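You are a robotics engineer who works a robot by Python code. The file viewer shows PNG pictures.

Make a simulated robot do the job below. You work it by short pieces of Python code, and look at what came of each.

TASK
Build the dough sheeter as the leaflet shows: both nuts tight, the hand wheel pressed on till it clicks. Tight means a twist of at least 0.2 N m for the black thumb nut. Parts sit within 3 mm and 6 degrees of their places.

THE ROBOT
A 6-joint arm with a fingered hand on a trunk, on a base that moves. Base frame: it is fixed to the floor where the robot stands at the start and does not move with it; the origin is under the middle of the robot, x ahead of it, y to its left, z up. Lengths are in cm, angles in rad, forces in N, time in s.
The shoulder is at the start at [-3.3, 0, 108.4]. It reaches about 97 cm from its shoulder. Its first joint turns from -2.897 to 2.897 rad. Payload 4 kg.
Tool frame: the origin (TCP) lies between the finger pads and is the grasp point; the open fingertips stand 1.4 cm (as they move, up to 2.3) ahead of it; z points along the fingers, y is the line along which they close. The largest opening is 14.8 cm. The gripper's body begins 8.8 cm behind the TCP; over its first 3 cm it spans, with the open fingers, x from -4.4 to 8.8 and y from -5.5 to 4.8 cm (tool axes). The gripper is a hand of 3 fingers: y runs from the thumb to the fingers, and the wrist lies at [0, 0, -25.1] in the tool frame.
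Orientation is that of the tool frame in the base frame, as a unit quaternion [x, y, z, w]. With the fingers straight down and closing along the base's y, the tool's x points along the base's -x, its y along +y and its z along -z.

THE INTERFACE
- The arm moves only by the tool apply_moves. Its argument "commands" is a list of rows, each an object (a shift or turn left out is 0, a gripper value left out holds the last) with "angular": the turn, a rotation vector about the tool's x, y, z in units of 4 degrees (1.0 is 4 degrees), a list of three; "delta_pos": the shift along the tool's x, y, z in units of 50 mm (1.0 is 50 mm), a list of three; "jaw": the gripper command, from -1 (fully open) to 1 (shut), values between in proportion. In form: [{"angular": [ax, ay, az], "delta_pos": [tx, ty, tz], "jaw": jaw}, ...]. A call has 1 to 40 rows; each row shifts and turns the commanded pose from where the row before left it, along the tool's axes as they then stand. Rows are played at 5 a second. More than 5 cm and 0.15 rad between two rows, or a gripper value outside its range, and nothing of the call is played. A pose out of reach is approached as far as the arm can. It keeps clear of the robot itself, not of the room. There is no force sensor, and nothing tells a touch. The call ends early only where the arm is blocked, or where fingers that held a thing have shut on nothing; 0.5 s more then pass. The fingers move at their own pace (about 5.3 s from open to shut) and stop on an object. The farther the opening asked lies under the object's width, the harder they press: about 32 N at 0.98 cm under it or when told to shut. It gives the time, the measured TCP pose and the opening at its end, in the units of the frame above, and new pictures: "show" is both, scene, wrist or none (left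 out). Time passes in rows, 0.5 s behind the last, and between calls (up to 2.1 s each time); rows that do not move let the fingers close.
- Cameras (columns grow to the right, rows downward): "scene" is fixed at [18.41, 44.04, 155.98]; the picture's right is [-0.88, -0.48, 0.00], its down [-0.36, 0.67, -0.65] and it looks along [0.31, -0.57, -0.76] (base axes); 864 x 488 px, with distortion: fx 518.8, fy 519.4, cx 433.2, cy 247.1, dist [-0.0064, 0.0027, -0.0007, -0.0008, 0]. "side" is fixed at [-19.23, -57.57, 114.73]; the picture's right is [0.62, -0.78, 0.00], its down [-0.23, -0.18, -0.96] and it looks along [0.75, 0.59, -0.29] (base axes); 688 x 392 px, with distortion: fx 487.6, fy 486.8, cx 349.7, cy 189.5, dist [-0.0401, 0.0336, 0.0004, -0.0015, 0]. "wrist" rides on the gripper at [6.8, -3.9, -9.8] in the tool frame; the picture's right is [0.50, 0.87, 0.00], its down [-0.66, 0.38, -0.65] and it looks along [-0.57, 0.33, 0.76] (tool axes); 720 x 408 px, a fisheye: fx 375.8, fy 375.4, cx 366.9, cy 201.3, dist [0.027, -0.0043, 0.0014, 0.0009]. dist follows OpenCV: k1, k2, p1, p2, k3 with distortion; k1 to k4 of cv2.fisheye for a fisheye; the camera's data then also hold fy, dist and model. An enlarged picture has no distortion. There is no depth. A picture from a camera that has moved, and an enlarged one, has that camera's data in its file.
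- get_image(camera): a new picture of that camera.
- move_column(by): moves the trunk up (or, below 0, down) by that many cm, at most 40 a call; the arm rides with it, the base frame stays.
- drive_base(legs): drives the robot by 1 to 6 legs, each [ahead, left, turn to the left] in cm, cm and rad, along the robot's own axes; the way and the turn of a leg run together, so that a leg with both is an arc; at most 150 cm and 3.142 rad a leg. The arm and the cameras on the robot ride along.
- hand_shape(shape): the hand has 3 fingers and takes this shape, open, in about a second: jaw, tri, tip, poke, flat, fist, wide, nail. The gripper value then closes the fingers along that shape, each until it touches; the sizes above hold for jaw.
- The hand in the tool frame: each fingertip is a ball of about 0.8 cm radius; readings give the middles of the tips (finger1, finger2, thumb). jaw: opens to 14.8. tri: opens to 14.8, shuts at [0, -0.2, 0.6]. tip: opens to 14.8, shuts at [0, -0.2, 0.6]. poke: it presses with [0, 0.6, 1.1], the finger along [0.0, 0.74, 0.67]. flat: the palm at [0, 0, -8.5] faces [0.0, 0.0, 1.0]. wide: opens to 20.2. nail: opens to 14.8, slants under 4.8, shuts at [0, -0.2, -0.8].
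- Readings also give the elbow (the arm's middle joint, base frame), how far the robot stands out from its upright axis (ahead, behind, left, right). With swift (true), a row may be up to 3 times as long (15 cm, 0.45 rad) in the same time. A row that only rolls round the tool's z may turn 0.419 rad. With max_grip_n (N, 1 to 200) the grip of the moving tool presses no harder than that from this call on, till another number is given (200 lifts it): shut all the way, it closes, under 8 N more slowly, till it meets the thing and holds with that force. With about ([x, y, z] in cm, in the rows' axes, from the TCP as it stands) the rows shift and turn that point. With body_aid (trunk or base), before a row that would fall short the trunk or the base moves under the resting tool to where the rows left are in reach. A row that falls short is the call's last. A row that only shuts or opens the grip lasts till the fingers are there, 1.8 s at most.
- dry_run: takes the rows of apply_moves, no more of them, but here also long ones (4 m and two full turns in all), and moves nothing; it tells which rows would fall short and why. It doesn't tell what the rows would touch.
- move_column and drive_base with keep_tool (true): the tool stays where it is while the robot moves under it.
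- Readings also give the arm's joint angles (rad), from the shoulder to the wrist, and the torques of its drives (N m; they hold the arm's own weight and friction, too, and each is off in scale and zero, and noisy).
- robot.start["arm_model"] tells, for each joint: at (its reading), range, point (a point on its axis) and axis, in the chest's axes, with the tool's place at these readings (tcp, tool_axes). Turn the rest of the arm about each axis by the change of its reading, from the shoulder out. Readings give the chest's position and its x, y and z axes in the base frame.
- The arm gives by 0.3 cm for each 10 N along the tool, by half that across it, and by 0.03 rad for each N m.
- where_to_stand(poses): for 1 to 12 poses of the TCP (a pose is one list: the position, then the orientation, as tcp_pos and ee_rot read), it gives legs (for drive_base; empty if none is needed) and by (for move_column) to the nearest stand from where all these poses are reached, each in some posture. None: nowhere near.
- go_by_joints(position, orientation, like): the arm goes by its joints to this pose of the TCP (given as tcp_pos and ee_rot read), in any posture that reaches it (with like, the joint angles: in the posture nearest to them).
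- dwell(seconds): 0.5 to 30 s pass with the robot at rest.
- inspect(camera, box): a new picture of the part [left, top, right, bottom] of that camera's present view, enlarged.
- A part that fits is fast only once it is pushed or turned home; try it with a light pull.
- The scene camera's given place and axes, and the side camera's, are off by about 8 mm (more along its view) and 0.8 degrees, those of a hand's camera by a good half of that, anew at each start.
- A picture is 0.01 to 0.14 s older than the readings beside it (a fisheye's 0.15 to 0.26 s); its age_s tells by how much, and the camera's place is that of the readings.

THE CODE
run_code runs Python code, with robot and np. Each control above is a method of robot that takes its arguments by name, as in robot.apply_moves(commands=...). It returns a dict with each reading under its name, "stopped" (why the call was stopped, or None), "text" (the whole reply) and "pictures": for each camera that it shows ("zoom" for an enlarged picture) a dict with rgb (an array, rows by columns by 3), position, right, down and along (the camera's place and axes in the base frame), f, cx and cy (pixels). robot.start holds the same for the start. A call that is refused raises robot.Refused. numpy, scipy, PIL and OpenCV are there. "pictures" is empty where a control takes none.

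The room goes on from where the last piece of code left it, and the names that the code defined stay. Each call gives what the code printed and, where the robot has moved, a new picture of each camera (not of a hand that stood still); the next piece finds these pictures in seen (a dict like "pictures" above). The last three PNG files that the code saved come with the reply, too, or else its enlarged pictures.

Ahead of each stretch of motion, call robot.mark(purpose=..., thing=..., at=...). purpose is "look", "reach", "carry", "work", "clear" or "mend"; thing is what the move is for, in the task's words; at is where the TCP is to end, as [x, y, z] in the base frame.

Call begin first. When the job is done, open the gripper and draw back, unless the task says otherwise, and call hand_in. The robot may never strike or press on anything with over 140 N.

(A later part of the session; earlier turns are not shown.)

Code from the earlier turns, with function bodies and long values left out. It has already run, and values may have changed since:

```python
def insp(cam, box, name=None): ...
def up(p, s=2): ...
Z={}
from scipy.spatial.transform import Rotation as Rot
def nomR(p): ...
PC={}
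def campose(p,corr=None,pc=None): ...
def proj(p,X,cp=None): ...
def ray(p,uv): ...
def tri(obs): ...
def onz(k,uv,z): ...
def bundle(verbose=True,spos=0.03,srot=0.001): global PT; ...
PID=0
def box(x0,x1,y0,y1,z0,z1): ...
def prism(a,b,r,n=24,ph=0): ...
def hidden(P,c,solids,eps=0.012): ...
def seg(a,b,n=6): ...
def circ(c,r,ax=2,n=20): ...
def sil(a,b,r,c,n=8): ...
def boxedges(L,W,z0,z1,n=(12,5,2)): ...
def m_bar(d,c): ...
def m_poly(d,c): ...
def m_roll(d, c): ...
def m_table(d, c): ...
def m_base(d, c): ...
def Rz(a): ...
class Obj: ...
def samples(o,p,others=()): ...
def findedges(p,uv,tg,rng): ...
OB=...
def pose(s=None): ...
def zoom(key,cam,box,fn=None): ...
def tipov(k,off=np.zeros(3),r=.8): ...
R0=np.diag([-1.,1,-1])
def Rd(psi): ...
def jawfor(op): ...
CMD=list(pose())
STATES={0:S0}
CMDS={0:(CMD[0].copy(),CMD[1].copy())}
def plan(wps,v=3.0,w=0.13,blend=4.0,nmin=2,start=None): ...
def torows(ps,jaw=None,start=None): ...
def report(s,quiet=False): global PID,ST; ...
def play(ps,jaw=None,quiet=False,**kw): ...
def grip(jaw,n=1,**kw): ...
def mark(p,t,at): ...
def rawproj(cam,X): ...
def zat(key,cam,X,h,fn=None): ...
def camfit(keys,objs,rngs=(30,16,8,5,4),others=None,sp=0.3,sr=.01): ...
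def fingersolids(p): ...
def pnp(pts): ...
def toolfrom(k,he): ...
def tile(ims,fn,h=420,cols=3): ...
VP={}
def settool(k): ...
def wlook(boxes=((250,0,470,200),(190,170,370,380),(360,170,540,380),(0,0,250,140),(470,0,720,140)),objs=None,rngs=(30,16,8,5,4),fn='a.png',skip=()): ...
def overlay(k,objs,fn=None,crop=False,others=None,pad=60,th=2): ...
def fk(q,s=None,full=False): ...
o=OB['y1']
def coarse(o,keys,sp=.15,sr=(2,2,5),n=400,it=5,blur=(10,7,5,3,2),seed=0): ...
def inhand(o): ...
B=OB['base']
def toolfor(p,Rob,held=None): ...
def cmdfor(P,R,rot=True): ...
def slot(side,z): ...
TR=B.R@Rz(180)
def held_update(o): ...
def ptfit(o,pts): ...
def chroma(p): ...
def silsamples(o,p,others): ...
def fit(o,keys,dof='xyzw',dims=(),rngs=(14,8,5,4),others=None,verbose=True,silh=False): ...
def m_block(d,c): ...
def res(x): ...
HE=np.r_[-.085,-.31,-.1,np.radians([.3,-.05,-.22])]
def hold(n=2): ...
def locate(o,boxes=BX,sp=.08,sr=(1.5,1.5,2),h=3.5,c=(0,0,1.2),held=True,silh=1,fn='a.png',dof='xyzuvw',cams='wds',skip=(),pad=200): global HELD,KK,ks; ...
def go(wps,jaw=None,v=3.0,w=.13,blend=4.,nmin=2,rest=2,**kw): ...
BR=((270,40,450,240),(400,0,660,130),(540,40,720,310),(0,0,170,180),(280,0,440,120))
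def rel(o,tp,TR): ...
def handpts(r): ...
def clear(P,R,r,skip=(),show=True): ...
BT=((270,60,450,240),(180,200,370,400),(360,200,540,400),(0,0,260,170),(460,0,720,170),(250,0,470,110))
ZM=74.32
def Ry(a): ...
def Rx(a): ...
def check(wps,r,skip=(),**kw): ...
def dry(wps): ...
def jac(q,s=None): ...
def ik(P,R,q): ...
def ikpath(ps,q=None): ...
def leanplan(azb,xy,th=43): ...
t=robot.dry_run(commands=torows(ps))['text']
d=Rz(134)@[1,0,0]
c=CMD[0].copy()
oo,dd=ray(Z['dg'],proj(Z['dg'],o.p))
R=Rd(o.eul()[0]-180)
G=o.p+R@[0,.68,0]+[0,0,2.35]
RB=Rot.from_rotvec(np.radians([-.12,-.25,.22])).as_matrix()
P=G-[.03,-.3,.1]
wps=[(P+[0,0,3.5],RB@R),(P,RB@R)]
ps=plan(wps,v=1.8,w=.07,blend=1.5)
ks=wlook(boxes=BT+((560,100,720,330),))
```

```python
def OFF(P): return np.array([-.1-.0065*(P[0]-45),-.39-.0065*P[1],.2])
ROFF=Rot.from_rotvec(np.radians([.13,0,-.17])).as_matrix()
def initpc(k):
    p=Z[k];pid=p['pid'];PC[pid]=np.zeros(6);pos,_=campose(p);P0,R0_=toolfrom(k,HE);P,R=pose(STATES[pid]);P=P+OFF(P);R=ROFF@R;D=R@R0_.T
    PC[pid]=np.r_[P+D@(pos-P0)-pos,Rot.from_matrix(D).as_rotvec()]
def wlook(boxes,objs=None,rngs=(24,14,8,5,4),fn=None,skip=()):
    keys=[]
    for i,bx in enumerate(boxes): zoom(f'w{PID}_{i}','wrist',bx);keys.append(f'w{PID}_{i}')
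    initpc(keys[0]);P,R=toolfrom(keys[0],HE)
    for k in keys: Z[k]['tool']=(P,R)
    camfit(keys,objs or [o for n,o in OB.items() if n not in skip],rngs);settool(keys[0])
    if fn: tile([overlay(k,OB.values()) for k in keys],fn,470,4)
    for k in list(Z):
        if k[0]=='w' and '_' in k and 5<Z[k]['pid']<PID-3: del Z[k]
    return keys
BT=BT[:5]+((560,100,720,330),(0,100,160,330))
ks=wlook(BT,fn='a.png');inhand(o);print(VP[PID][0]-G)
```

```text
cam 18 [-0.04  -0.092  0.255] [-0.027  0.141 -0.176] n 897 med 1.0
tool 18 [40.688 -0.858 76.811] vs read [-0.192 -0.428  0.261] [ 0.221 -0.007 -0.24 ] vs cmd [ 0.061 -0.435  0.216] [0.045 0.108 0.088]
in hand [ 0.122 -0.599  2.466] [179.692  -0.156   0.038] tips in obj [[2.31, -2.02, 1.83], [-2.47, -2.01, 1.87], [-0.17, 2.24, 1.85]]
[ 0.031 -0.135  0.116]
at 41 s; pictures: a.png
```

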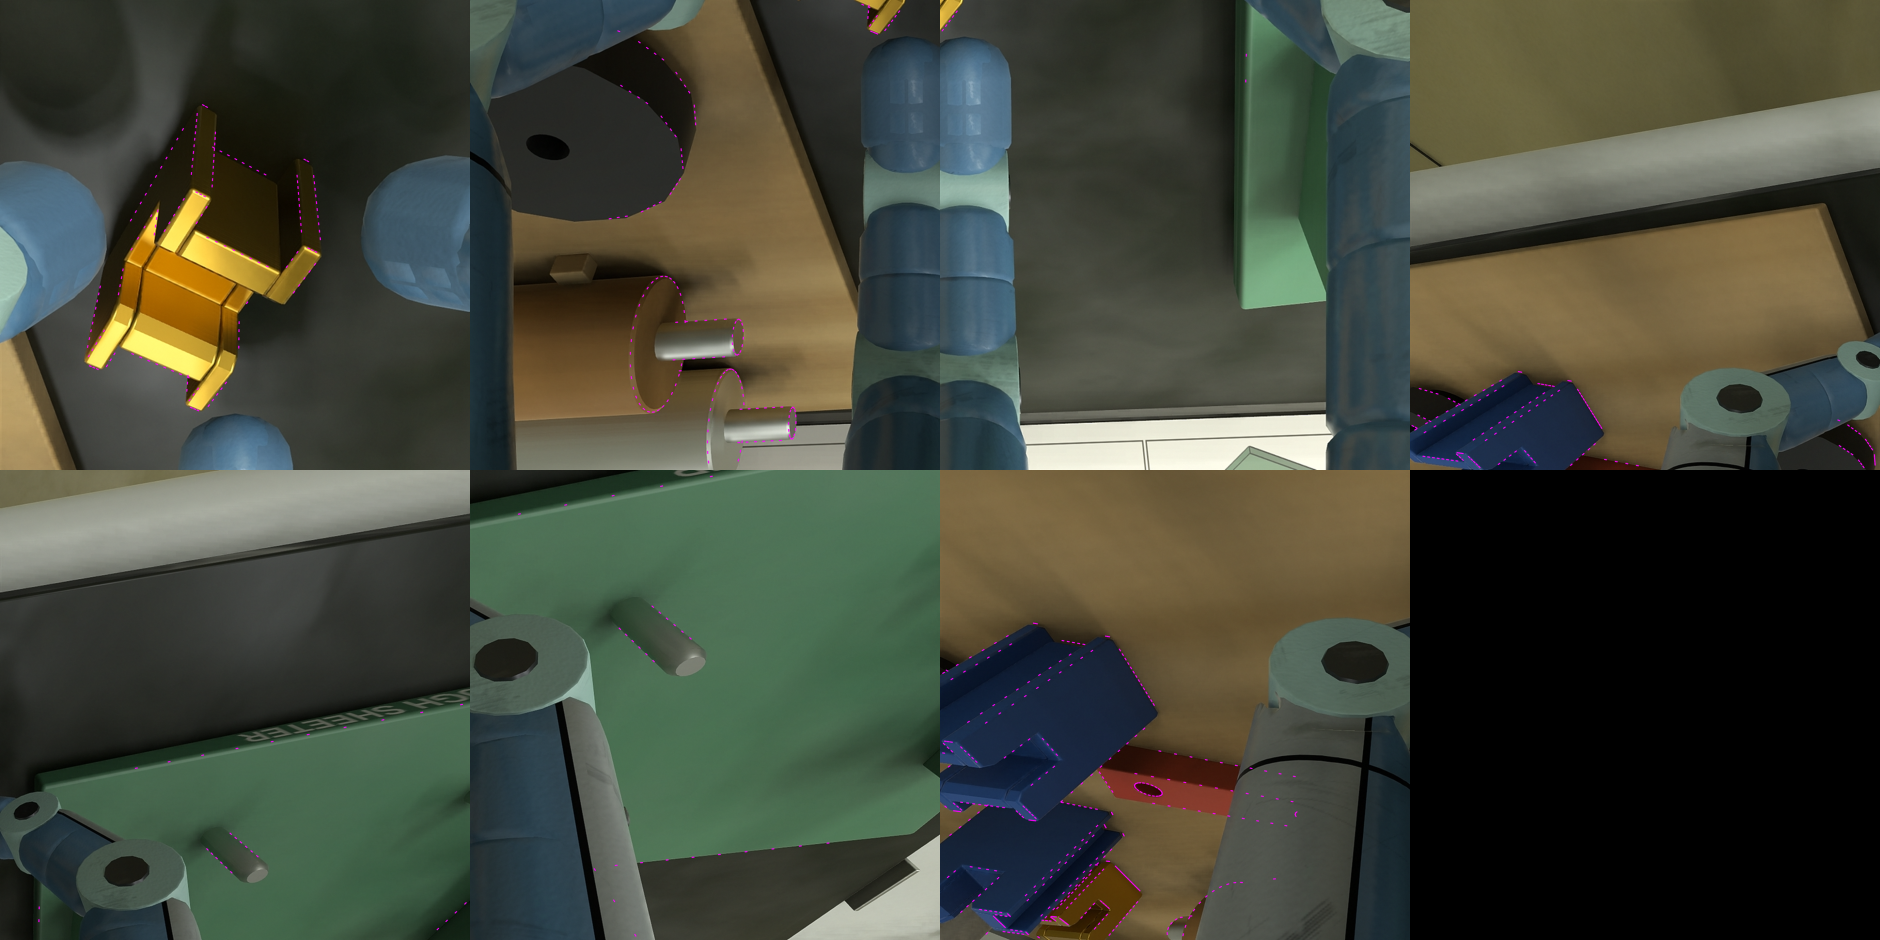

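```python
q=CMD[0]+CMD[1]@[.14,.1,.1]
play([(q,CMD[1])]*7,jaw=lambda i,n:None if i<1 else 1,max_grip_n=14)
o.R=Rz(5)@o.R;o.p=o.p+CMD[1]@[0,-.2,-.15]
locate(o,boxes=BT,held=False,sp=.15,sr=(3,3,7))
```

```text
#19 t=43.6 stop=stopped in row 6: the held thing left the tool; the commanded pose is now the measured one P=[40.76 -0.47 76.88] err=[ 0.172 -0.214  0.386] rerr(deg)=[-0.176  0.116  0.327] open=0.0
   tips [[0.43, 0.2, 0.5], [-0.74, 0.39, 0.57], [-0.02, -0.39, 0.37]] q [0.005, 0.592, 0.0, 2.032, -0.01, 0.351, -0.859] tau [-0.47, -15.85, -0.14, -3.05, 0.04, -0.1, -0.02] chest [-6.32, 0.02, 108.81]
clock: 43.6
tcp_pos: [40.76, -0.47, 76.88]
ee_rot: [0.346, 0.938, -0.002, 0.002]
opening: 0.0
shape: jaw
fingertips: [[0.43, 0.2, 0.5], [-0.74, 0.39, 0.57], [-0.02, -0.39, 0.37]]
joint angles: [0.005, 0.592, 0.0, 2.032, -0.01, 0.351, -0.859]
joint torques: [-0.47, -15.85, -0.14, -3.05, 0.04, -0.1, -0.02]
elbow: [25.06, 0.0, 133.05]
joints allow a turn about the tool's z of: [3.84, -2.094]
trunk travel left (down, up): [-23.6, 8.1]
robot x, y, heading: [-0.1, 0.1, 0.001]
stands out: [46.0, 29.9, 35.4, 26.0]
chest position: [-6.32, 0.02, 108.81]
chest axes: [[0.9867, 0.0, -0.1627], [0.0, 1.0, 0.0], [0.1627, 0.0, 0.9867]]
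stopped in row 6: the held thing left the tool; the commanded pose is now the measured one
cam 19 [ 0.114 -0.148  0.295] [-0.14   0.035 -0.111] n 830 med 0.95
tool 19 [40.644 -0.692 77.182] vs read [-0.116 -0.222  0.302] [ 0.134 -0.079 -0.263] vs cmd [ 0.056 -0.436  0.689] [-0.042  0.037  0.064]
p [39.743 -1.729 74.35 ] yaw,pitch,roll [136.982   0.79    1.618] {} n 155 med 0.84 sd [0.008 0.006 0.01  0.005 0.007 0.005]
in hand [ 0.019 -1.374  2.832] [177.74    0.523   1.645] tips in obj [[0.45, -1.49, 2.38], [-0.71, -1.73, 2.31], [-0.02, -0.91, 2.49]]
at 44 s; pictures: scene, wrist, side, a.png
```

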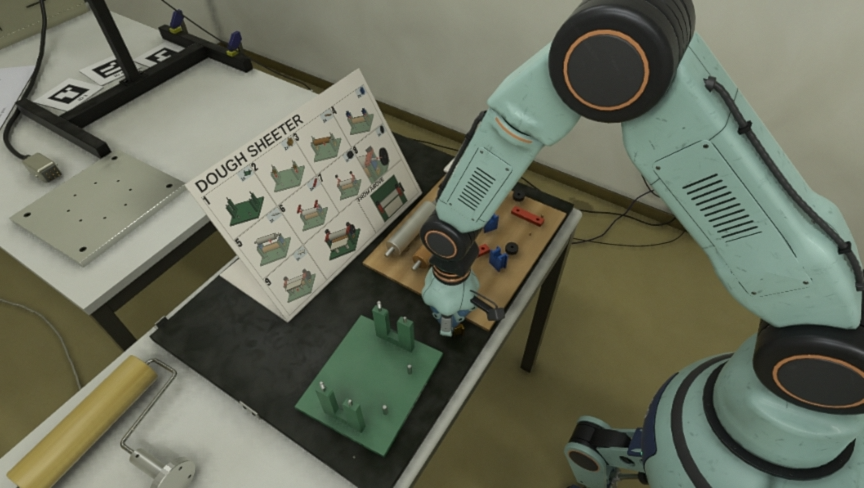

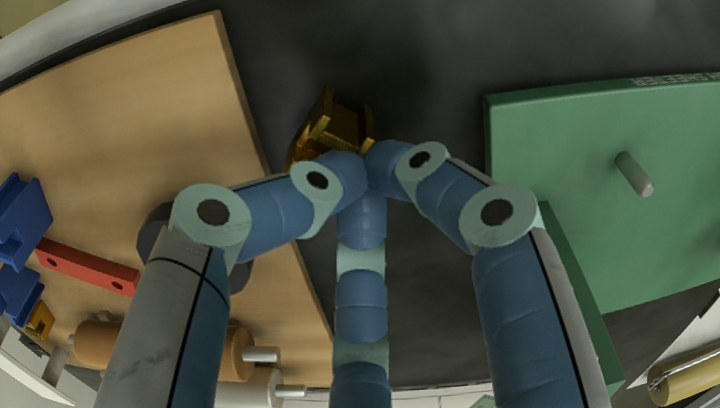

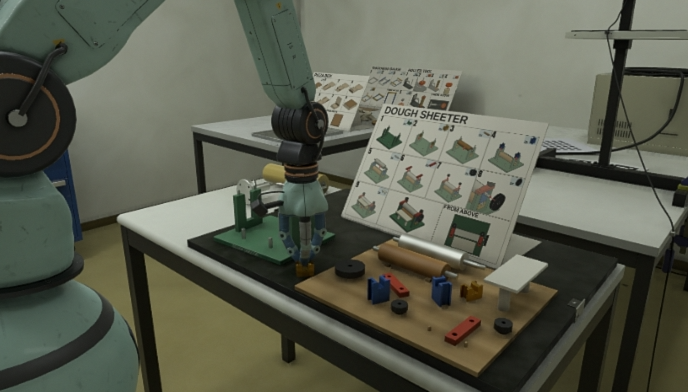

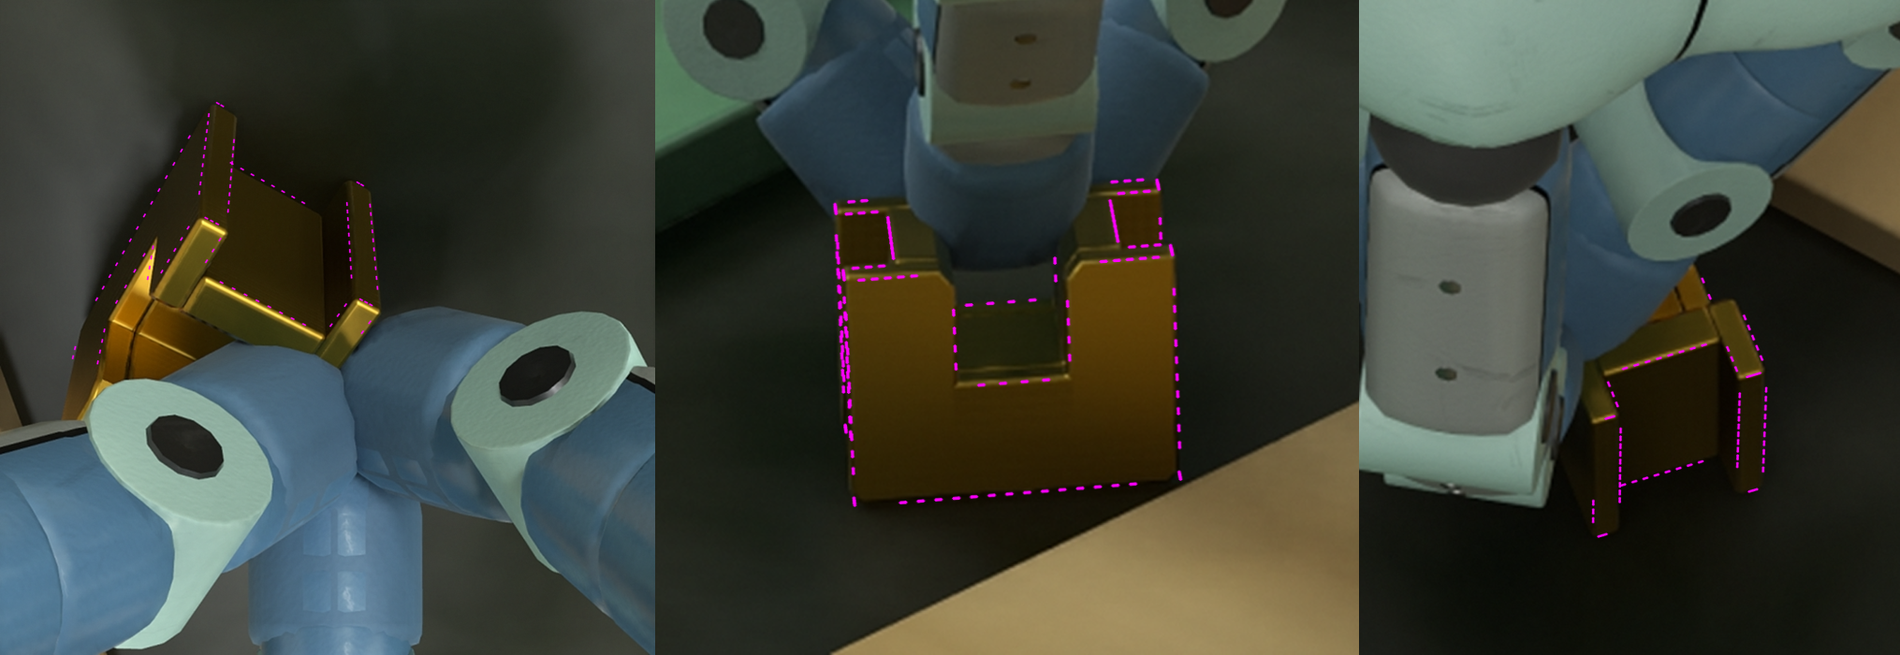

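```python
CMD[0],CMD[1]=pose();CMDS[PID]=pose()
o.R=Rz(o.eul()[0]);o.p[2]=74.34
def blockgrasp(o,psi,beta=22,up=0.):
    R=Rz(psi)@Ry(beta)@R0;c=o.p+[0,0,o.d['H']-.8+up]+Rz(psi)@[0,.64,0];return c-R@[0,0,.6],R
psi=o.eul()[0]-180;G,R=blockgrasp(o,psi,22,.3);P,Rc=cmdfor(G,R)
wps=[(CMD[0]+[0,0,1.5],None),(P+[0,0,2.3],Rc),(P,Rc)];print(clear(G,R,2.75))
ps=plan(wps[:2],v=1.2,w=.06,blend=.7);ps=ps+plan(wps[2:],v=1.2,start=ps[-1]);print(len(ps));ikpath(ps)
mark('mend','brass bearing block',G)
play(ps+[ps[-1]]*2,jaw=lambda i,n:None if i<2 else jawfor(4.0))
locate(o,boxes=BT,held=False,sp=.1,sr=(.3,.3,2));print(VP[PID][0]-blockgrasp(o,o.eul()[0]-180)[0])
```

```text
{'y1': 0.4, 'zmin': 74.46}
14
end q [ 0.15  0.74  0.    1.75  0.32  0.84 -1.23] limit margin 0.53 min|q6| 0.35 max step 0.08 err 0.01
#20 t=47.0 stop=None P=[40.5  -1.1  76.45] err=[ 0.04   0.092 -0.009] rerr(deg)=[ 0.109 -0.232 -0.209] open=3.93
   tips [[2.36, 1.37, 0.62], [-2.46, 1.43, 0.56], [0.01, -2.8, 0.58]] q [0.143, 0.744, 0.0, 1.758, 0.326, 0.824, -1.232] tau [-0.14, -20.79, -0.06, -3.39, 0.12, 0.33, 0.03] chest [-6.31, 0.02, 108.81]
cam 20 [ 0.109 -0.171  0.262] [ 0.019  0.059 -0.   ] n 233 med 0.52
tool 20 [40.333 -1.304 76.572] vs read [-0.167 -0.204  0.122] [ 0.109 -0.039 -0.11 ] vs cmd [-0.127 -0.112  0.113] [ 0.217 -0.271 -0.318]
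p [39.744 -1.7   74.318] yaw,pitch,roll [137.457  -0.396  -0.134] {} n 201 med 1.24 sd [0.008 0.007 0.011 0.005 0.005 0.003]
in hand [-0.691 -0.704  2.147] [-179.473   21.523    0.365] tips in obj [[2.26, -2.09, 2.55], [-2.25, -2.11, 0.83], [0.09, 2.1, 1.71]]
[-0.008  0.077  0.133]
at 47 s; pictures: scene, wrist, side, a.png
```

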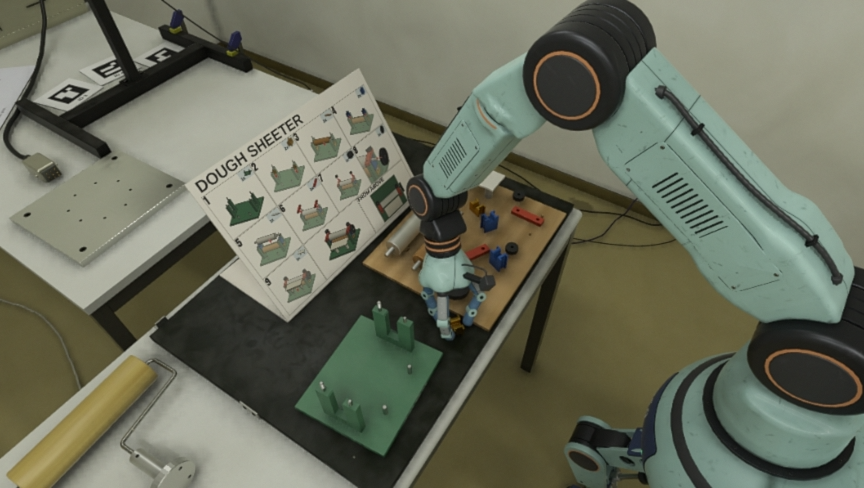

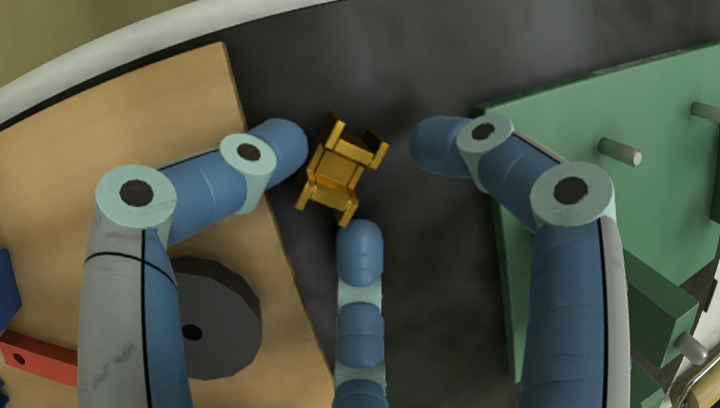

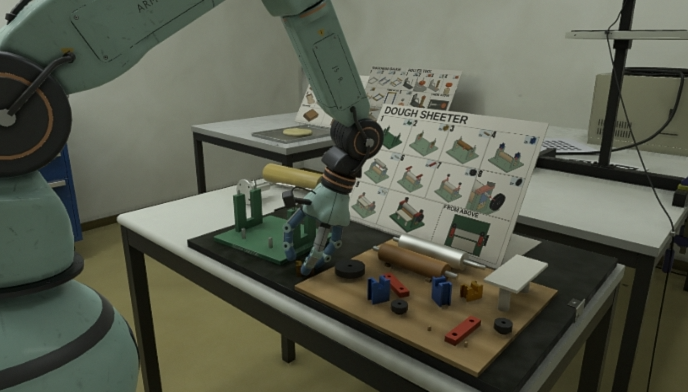

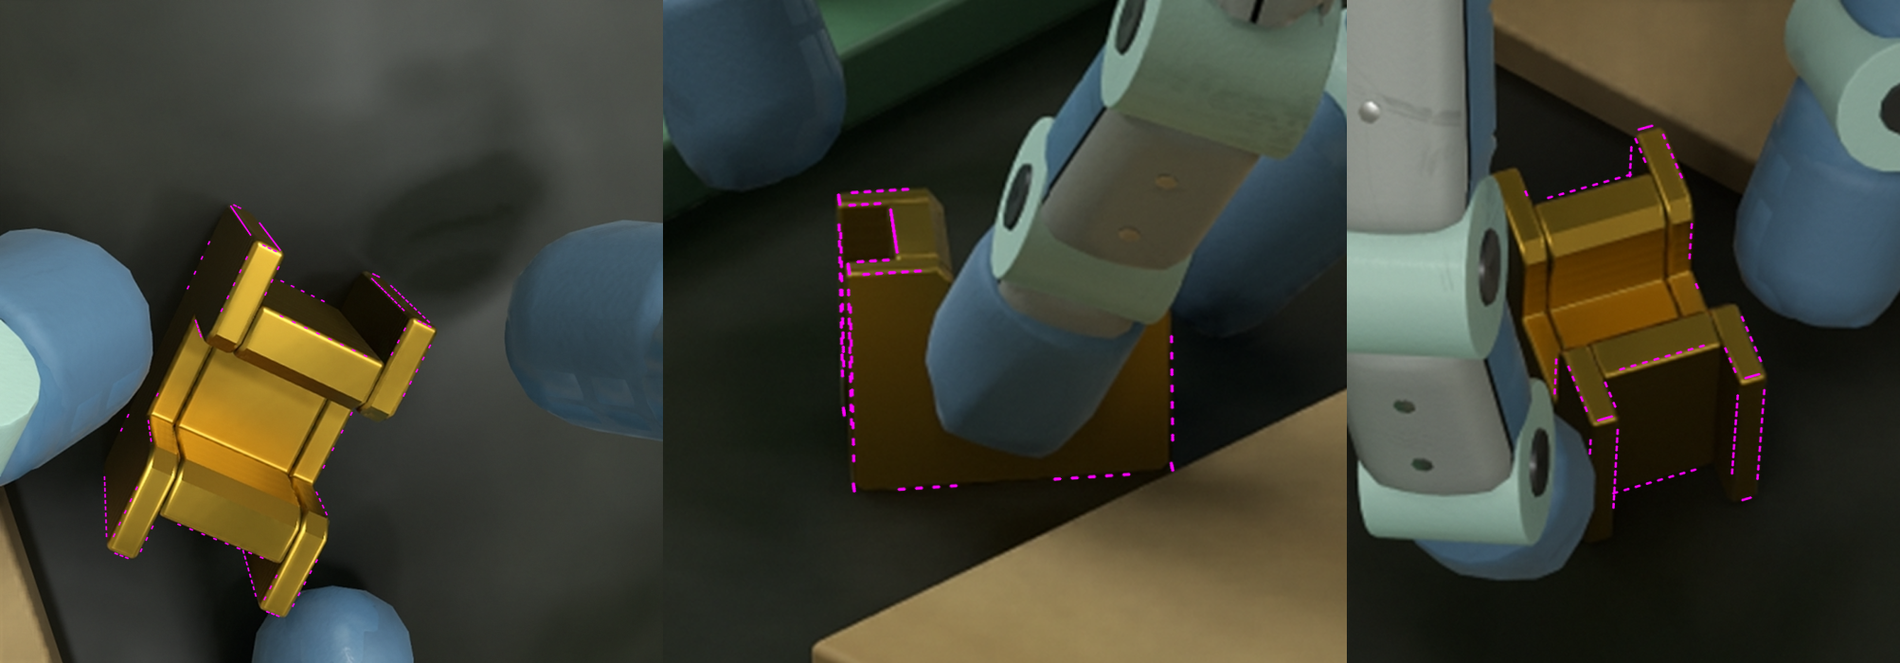

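```python
c=CMD[0].copy()
play([(c-[0,0,.08],CMD[1])]+[(c-[0,0,.17],CMD[1])]*8,jaw=1,max_grip_n=5)
locate(o,boxes=BT,held=False,sp=.2,sr=(4,4,8))
```

```text
#21 t=49.8 stop=None P=[40.48 -1.18 76.21] err=[ 0.02   0.012 -0.079] rerr(deg)=[ 0.024 -0.199 -0.084] open=2.03
   tips [[1.35, 0.93, 0.43], [-1.63, 1.09, 0.6], [0.01, -1.82, 0.55]] q [0.145, 0.749, 0.0, 1.752, 0.326, 0.822, -1.234] tau [0.06, -19.06, -0.04, -3.34, 0.01, 0.27, -0.08] chest [-6.31, 0.02, 108.81]
cam 21 [ 0.134 -0.156  0.231] [-0.004  0.279  0.007] n 230 med 0.52
tool 21 [40.382 -1.372 76.375] vs read [-0.098 -0.192  0.165] [ 0.091  0.114 -0.262] vs cmd [-0.078 -0.18   0.087] [ 0.114 -0.085 -0.346]
p [39.77 -1.56 74.31] yaw,pitch,roll [143.451  -0.444  -0.581] {} n 167 med 0.84 sd [0.01  0.009 0.009 0.006 0.006 0.003]
in hand [-0.477 -0.559  2.033] [-173.003   21.384    2.132] tips in obj [[0.94, -1.62, 2.15], [-1.77, -1.46, 0.9], [0.05, 1.25, 1.57]]
at 50 s; pictures: scene, wrist, side, a.png
```

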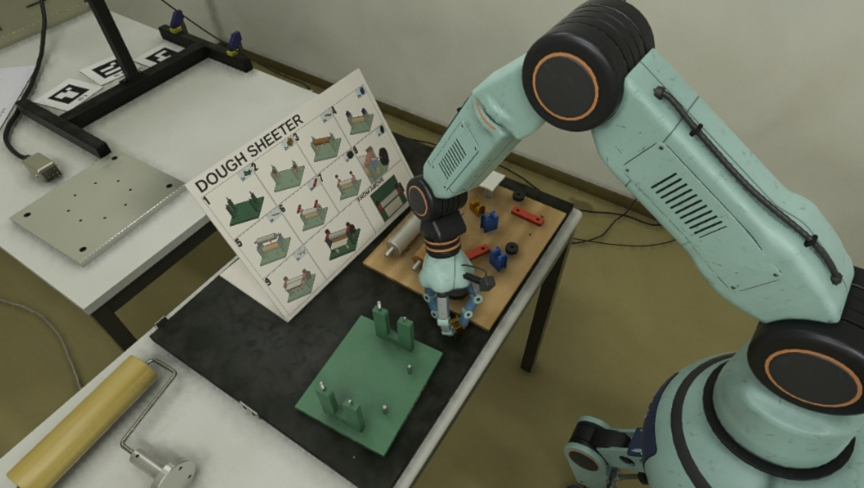

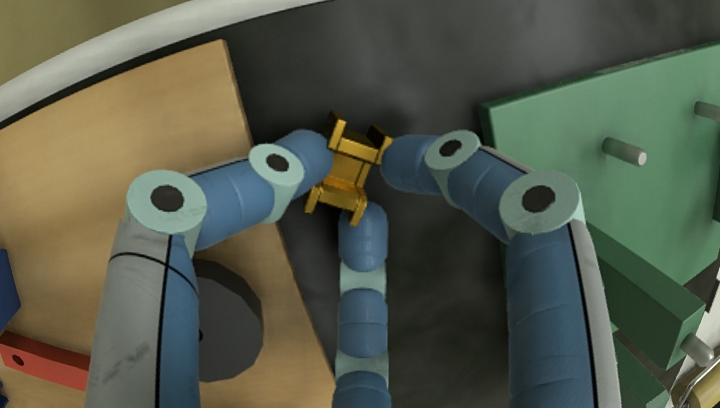

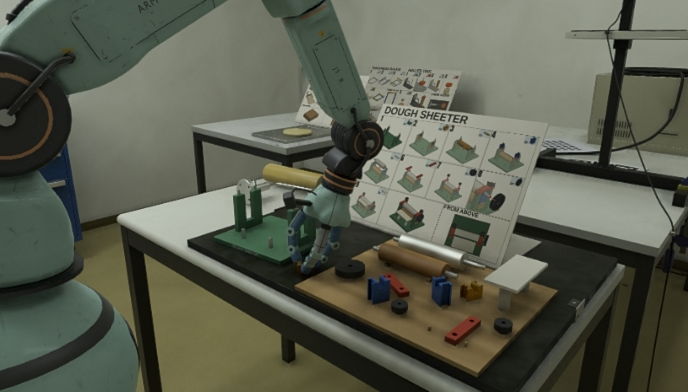

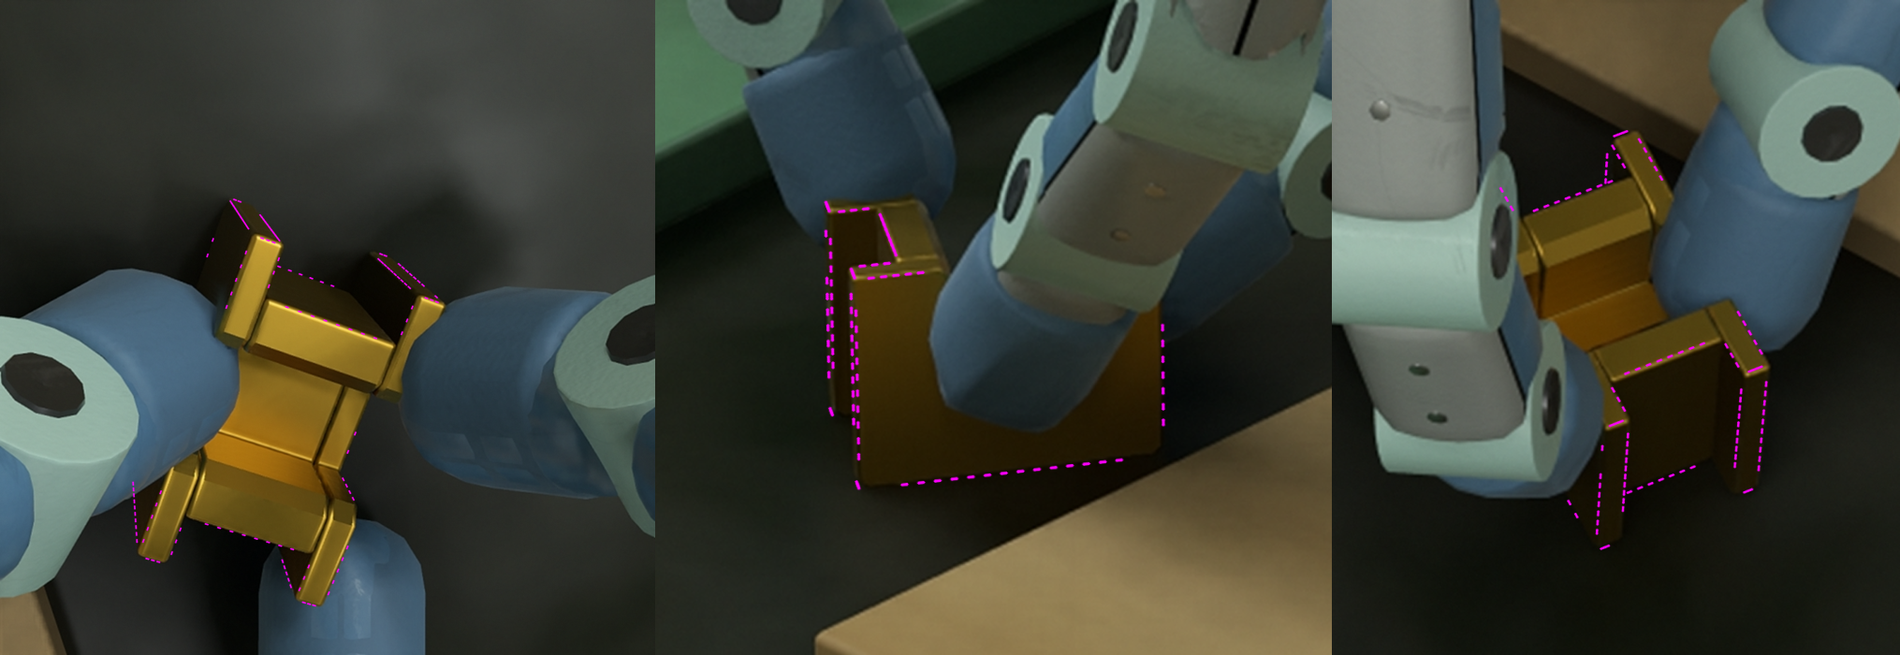

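```python
mark('carry','brass bearing block',slot(-1,4))
go([(CMD[0]+[0,0,.8],None)],v=.5,rest=4)
locate(o,boxes=BT,sp=.15,sr=(4,4,6))
```

```text
#22 t=51.5 stop=None P=[40.55 -1.   76.99] err=[ 0.09   0.192 -0.099] rerr(deg)=[ 0.109 -0.232 -0.209] open=2.02
   tips [[1.49, 0.83, 0.49], [-1.58, 0.97, 0.57], [0.07, -1.92, 0.56]] q [0.143, 0.73, 0.0, 1.759, 0.323, 0.834, -1.227] tau [0.04, -20.18, 0.29, -4.06, 0.19, 0.48, -0.06] chest [-6.3, 0.02, 108.81]
cam 22 [ 0.212 -0.216  0.261] [-0.053 -0.013 -0.046] n 285 med 0.6
tool 22 [40.391 -1.278 77.227] vs read [-0.159 -0.278  0.237] [ 0.075 -0.11  -0.129] vs cmd [-0.069 -0.086  0.138] [ 0.184 -0.343 -0.337]
p [39.752 -1.499 75.138] yaw,pitch,roll [143.916   0.154  -1.56 ] {} n 162 med 1.01 sd [0.007 0.008 0.01  0.005 0.006 0.003]
in hand [-0.483 -0.609  2.053] [-172.49    21.791    1.551] tips in obj [[1.06, -1.63, 2.15], [-1.75, -1.4, 0.94], [0.11, 1.27, 1.62]]
at 52 s; pictures: scene, wrist, side, a.png
```

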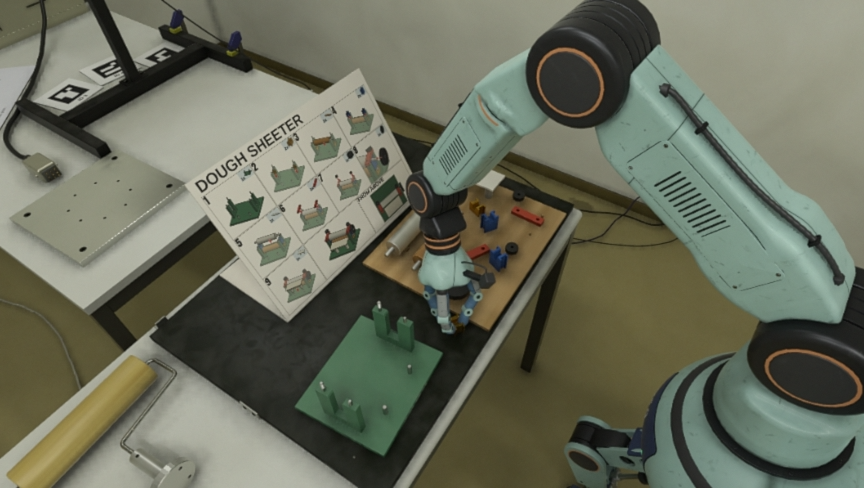

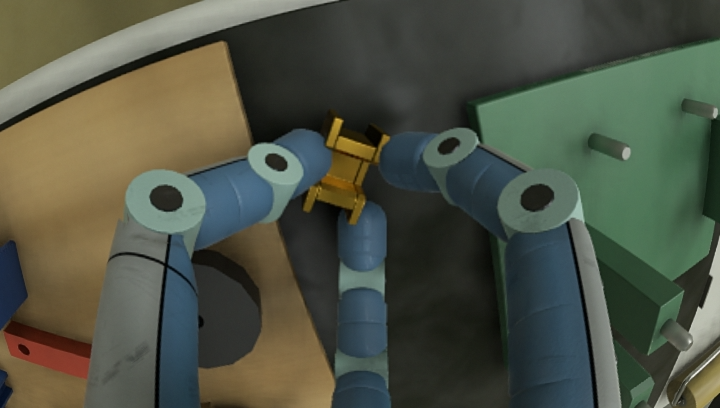

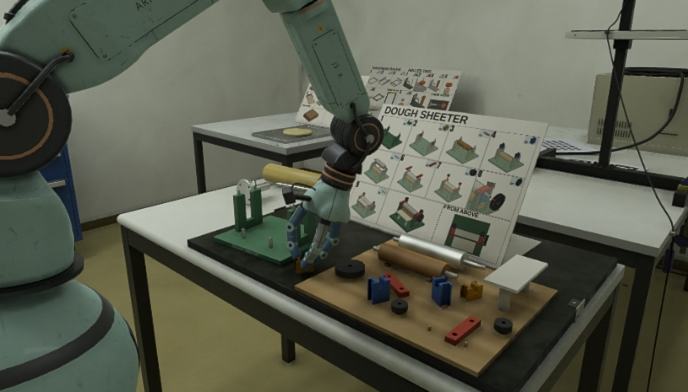

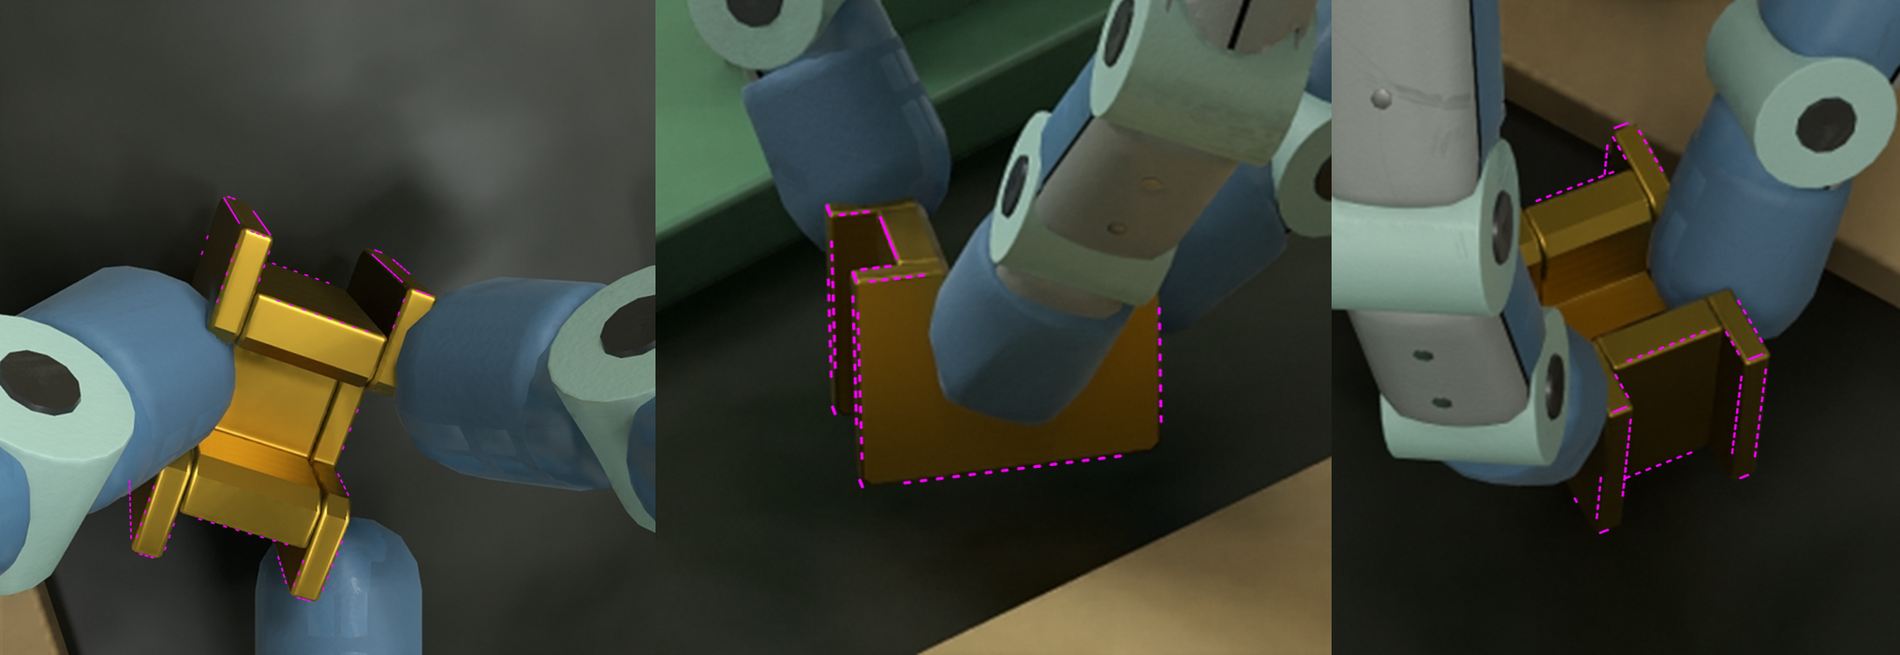

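```python
def cmdfor(P,R,rot=True):
    k=max(VP);Pv,Rv=VP[k];Pc,Rc=CMDS[k]
    return P+Pc-Pv-(OFF(P)-OFF(Pv)),(R@Rv.T@Rc if False else (Rc@Rv.T@R if rot else R))
tp=slot(-1,B.d['H']+.7);P,R=cmdfor(*toolfor(tp,TR));P+=[0,.12,0]
wps=[(CMD[0]+[1,.5,10],Rz(15)@CMD[1]),(P+[0,0,3.2],R),(P,R)];check(wps,1.9,['y1'],blend=2);ikpath(plan(wps,v=2.2,blend=2))
go(wps,v=2.2,blend=2)
locate(o,boxes=BR);rel(o,slot(-1,B.d['H']),TR);
```

```text
clearance {'zmin': 75.43, 'base': 0.49}
end q [-0.12  0.75  0.    1.33  0.04  1.28 -1.38] limit margin 0.69 min|q6| 0.83 max step 0.08 err 0.00
#23 t=54.8 stop=None P=[48.03  7.34 86.55] err=[-0.119  0.134  0.171] rerr(deg)=[ 0.113  0.19  -0.107] open=2.02
   tips [[1.49, 0.83, 0.49], [-1.58, 0.97, 0.57], [0.07, -1.92, 0.56]] q [-0.119, 0.75, 0.0, 1.333, 0.04, 1.285, -1.375] tau [-0.95, -23.04, 0.31, -5.86, 0.09, 0.51, 0.04] chest [-6.3, 0.02, 108.82]
cam 23 [-0.133 -0.318  0.088] [0.048 0.05  0.033] n 586 med 0.55
tool 23 [47.81   6.982 86.699] vs read [-0.22  -0.358  0.149] [ 0.174  0.108 -0.166] vs cmd [-0.34  -0.224  0.32 ] [ 0.287  0.299 -0.273]
p [47.428  6.367 84.622] yaw,pitch,roll [-178.105   -0.468   -0.129] {} n 150 med 0.89 sd [0.006 0.011 0.009 0.006 0.005 0.003]
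in hand [-0.499 -0.604  2.055] [-172.263   21.955    1.632] tips in obj [[1.06, -1.63, 2.16], [-1.75, -1.39, 0.94], [0.13, 1.27, 1.63]]
off target [-0.227  0.048  0.877] deg [0.128 0.468 0.272]
at 55 s; pictures: scene, wrist, side, a.png
```

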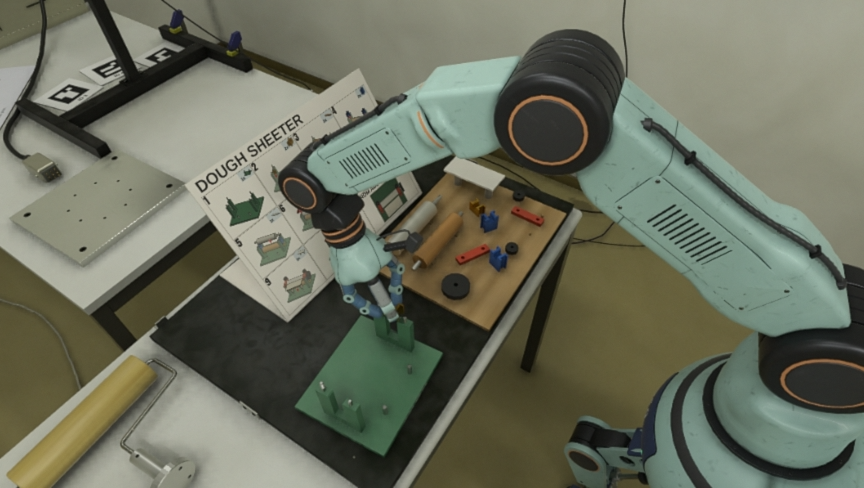

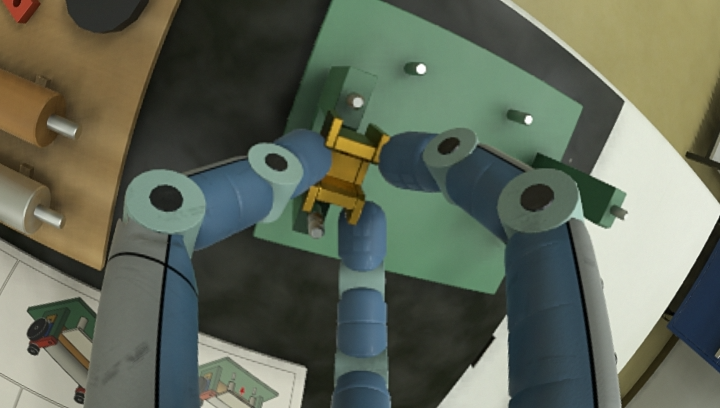

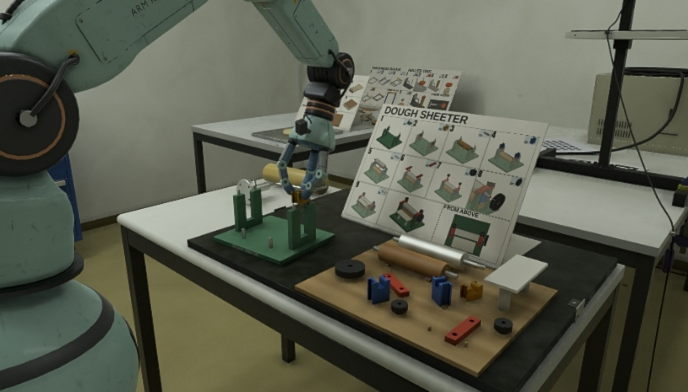

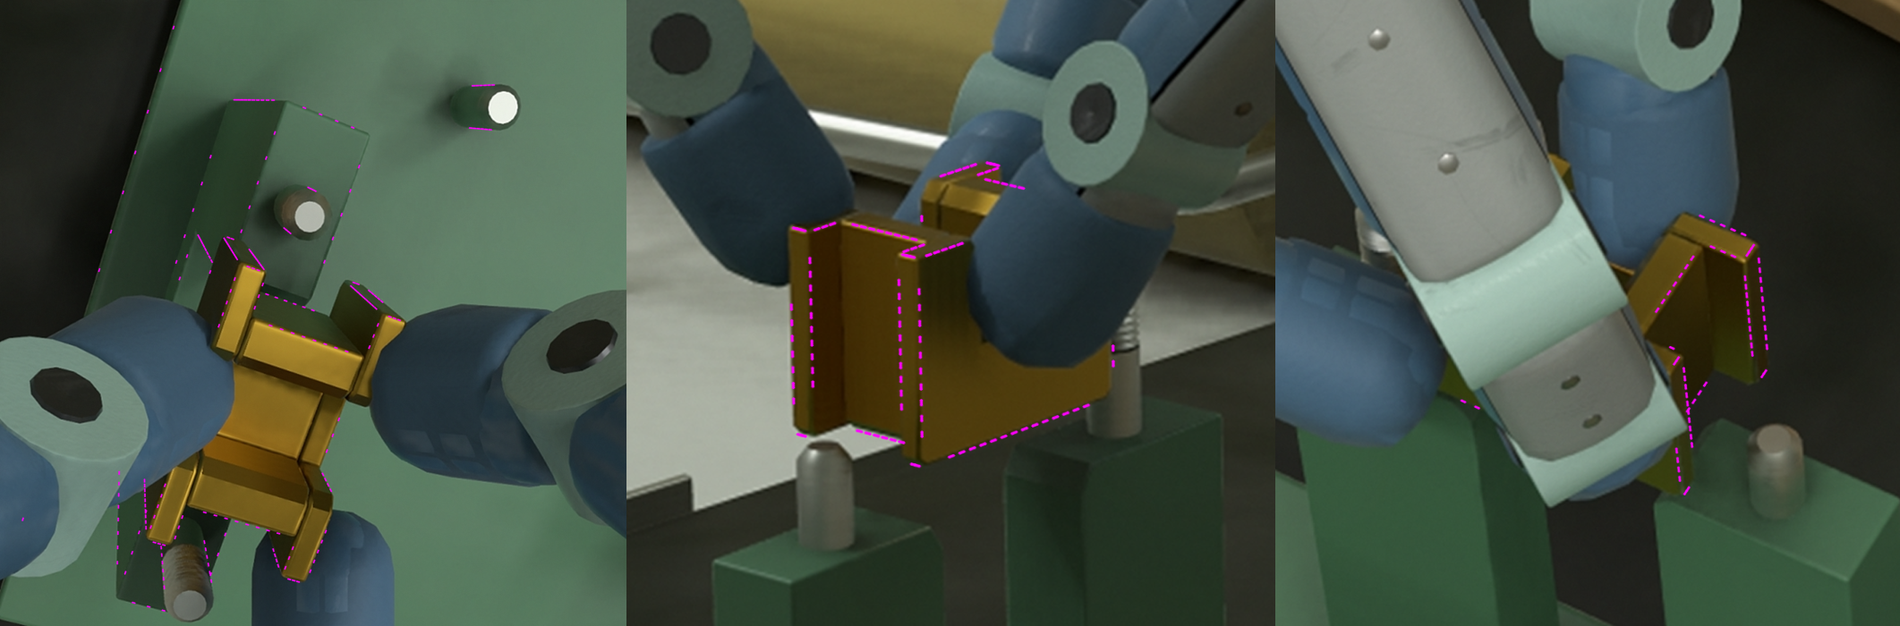

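```python
def nudge(o,tp,TR,rot=True,v=.5,nmin=2,rest=2,gain=1.,**kw):
    Pv,Rv=VP[PID];D=TR@o.R.T if rot else np.eye(3);P=o.p+gain*(np.array(tp)-o.p)+D@(Pv-o.p)
    return go([(CMD[0]+P-Pv,D@CMD[1])],v=v,nmin=nmin,rest=rest,**kw)
nudge(o,slot(-1,B.d['H']+.25),TR)
locate(o,boxes=BR,sp=0);rel(o,slot(-1,B.d['H']),TR);
```

```text
#24 t=55.9 stop=None P=[48.57  7.26 85.74] err=[ 0.206  0.093 -0.014] rerr(deg)=[-0.029 -0.024  0.216] open=2.07
   tips [[1.49, 0.83, 0.49], [-1.58, 0.97, 0.57], [0.07, -1.92, 0.56]] q [-0.119, 0.764, 0.0, 1.325, 0.035, 1.265, -1.374] tau [-0.97, -23.45, 0.12, -5.86, 0.09, 0.44, -0.02] chest [-6.3, 0.02, 108.81]
cam 24 [-0.283 -0.215  0.162] [ 0.087 -0.025 -0.006] n 591 med 0.64
tool 24 [48.259  6.895 85.897] vs read [-0.311 -0.365  0.157] [ 0.241  0.109 -0.224] vs cmd [-0.104 -0.272  0.143] [ 0.213  0.085 -0.008]
p [47.935  6.292 83.807] yaw,pitch,roll [-178.805    1.247    0.022] {} n 147 med 0.65 sd [0.006 0.01  0.007 0.006 0.004 0.004]
in hand [-0.532 -0.582  2.053] [-172.983   23.009    1.304] tips in obj [[1.08, -1.6, 2.19], [-1.71, -1.39, 0.92], [0.12, 1.29, 1.64]]
off target [ 0.278 -0.041  0.062] deg [-0.027 -1.246 -0.428]
at 56 s; pictures: scene, wrist, side, a.png
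```

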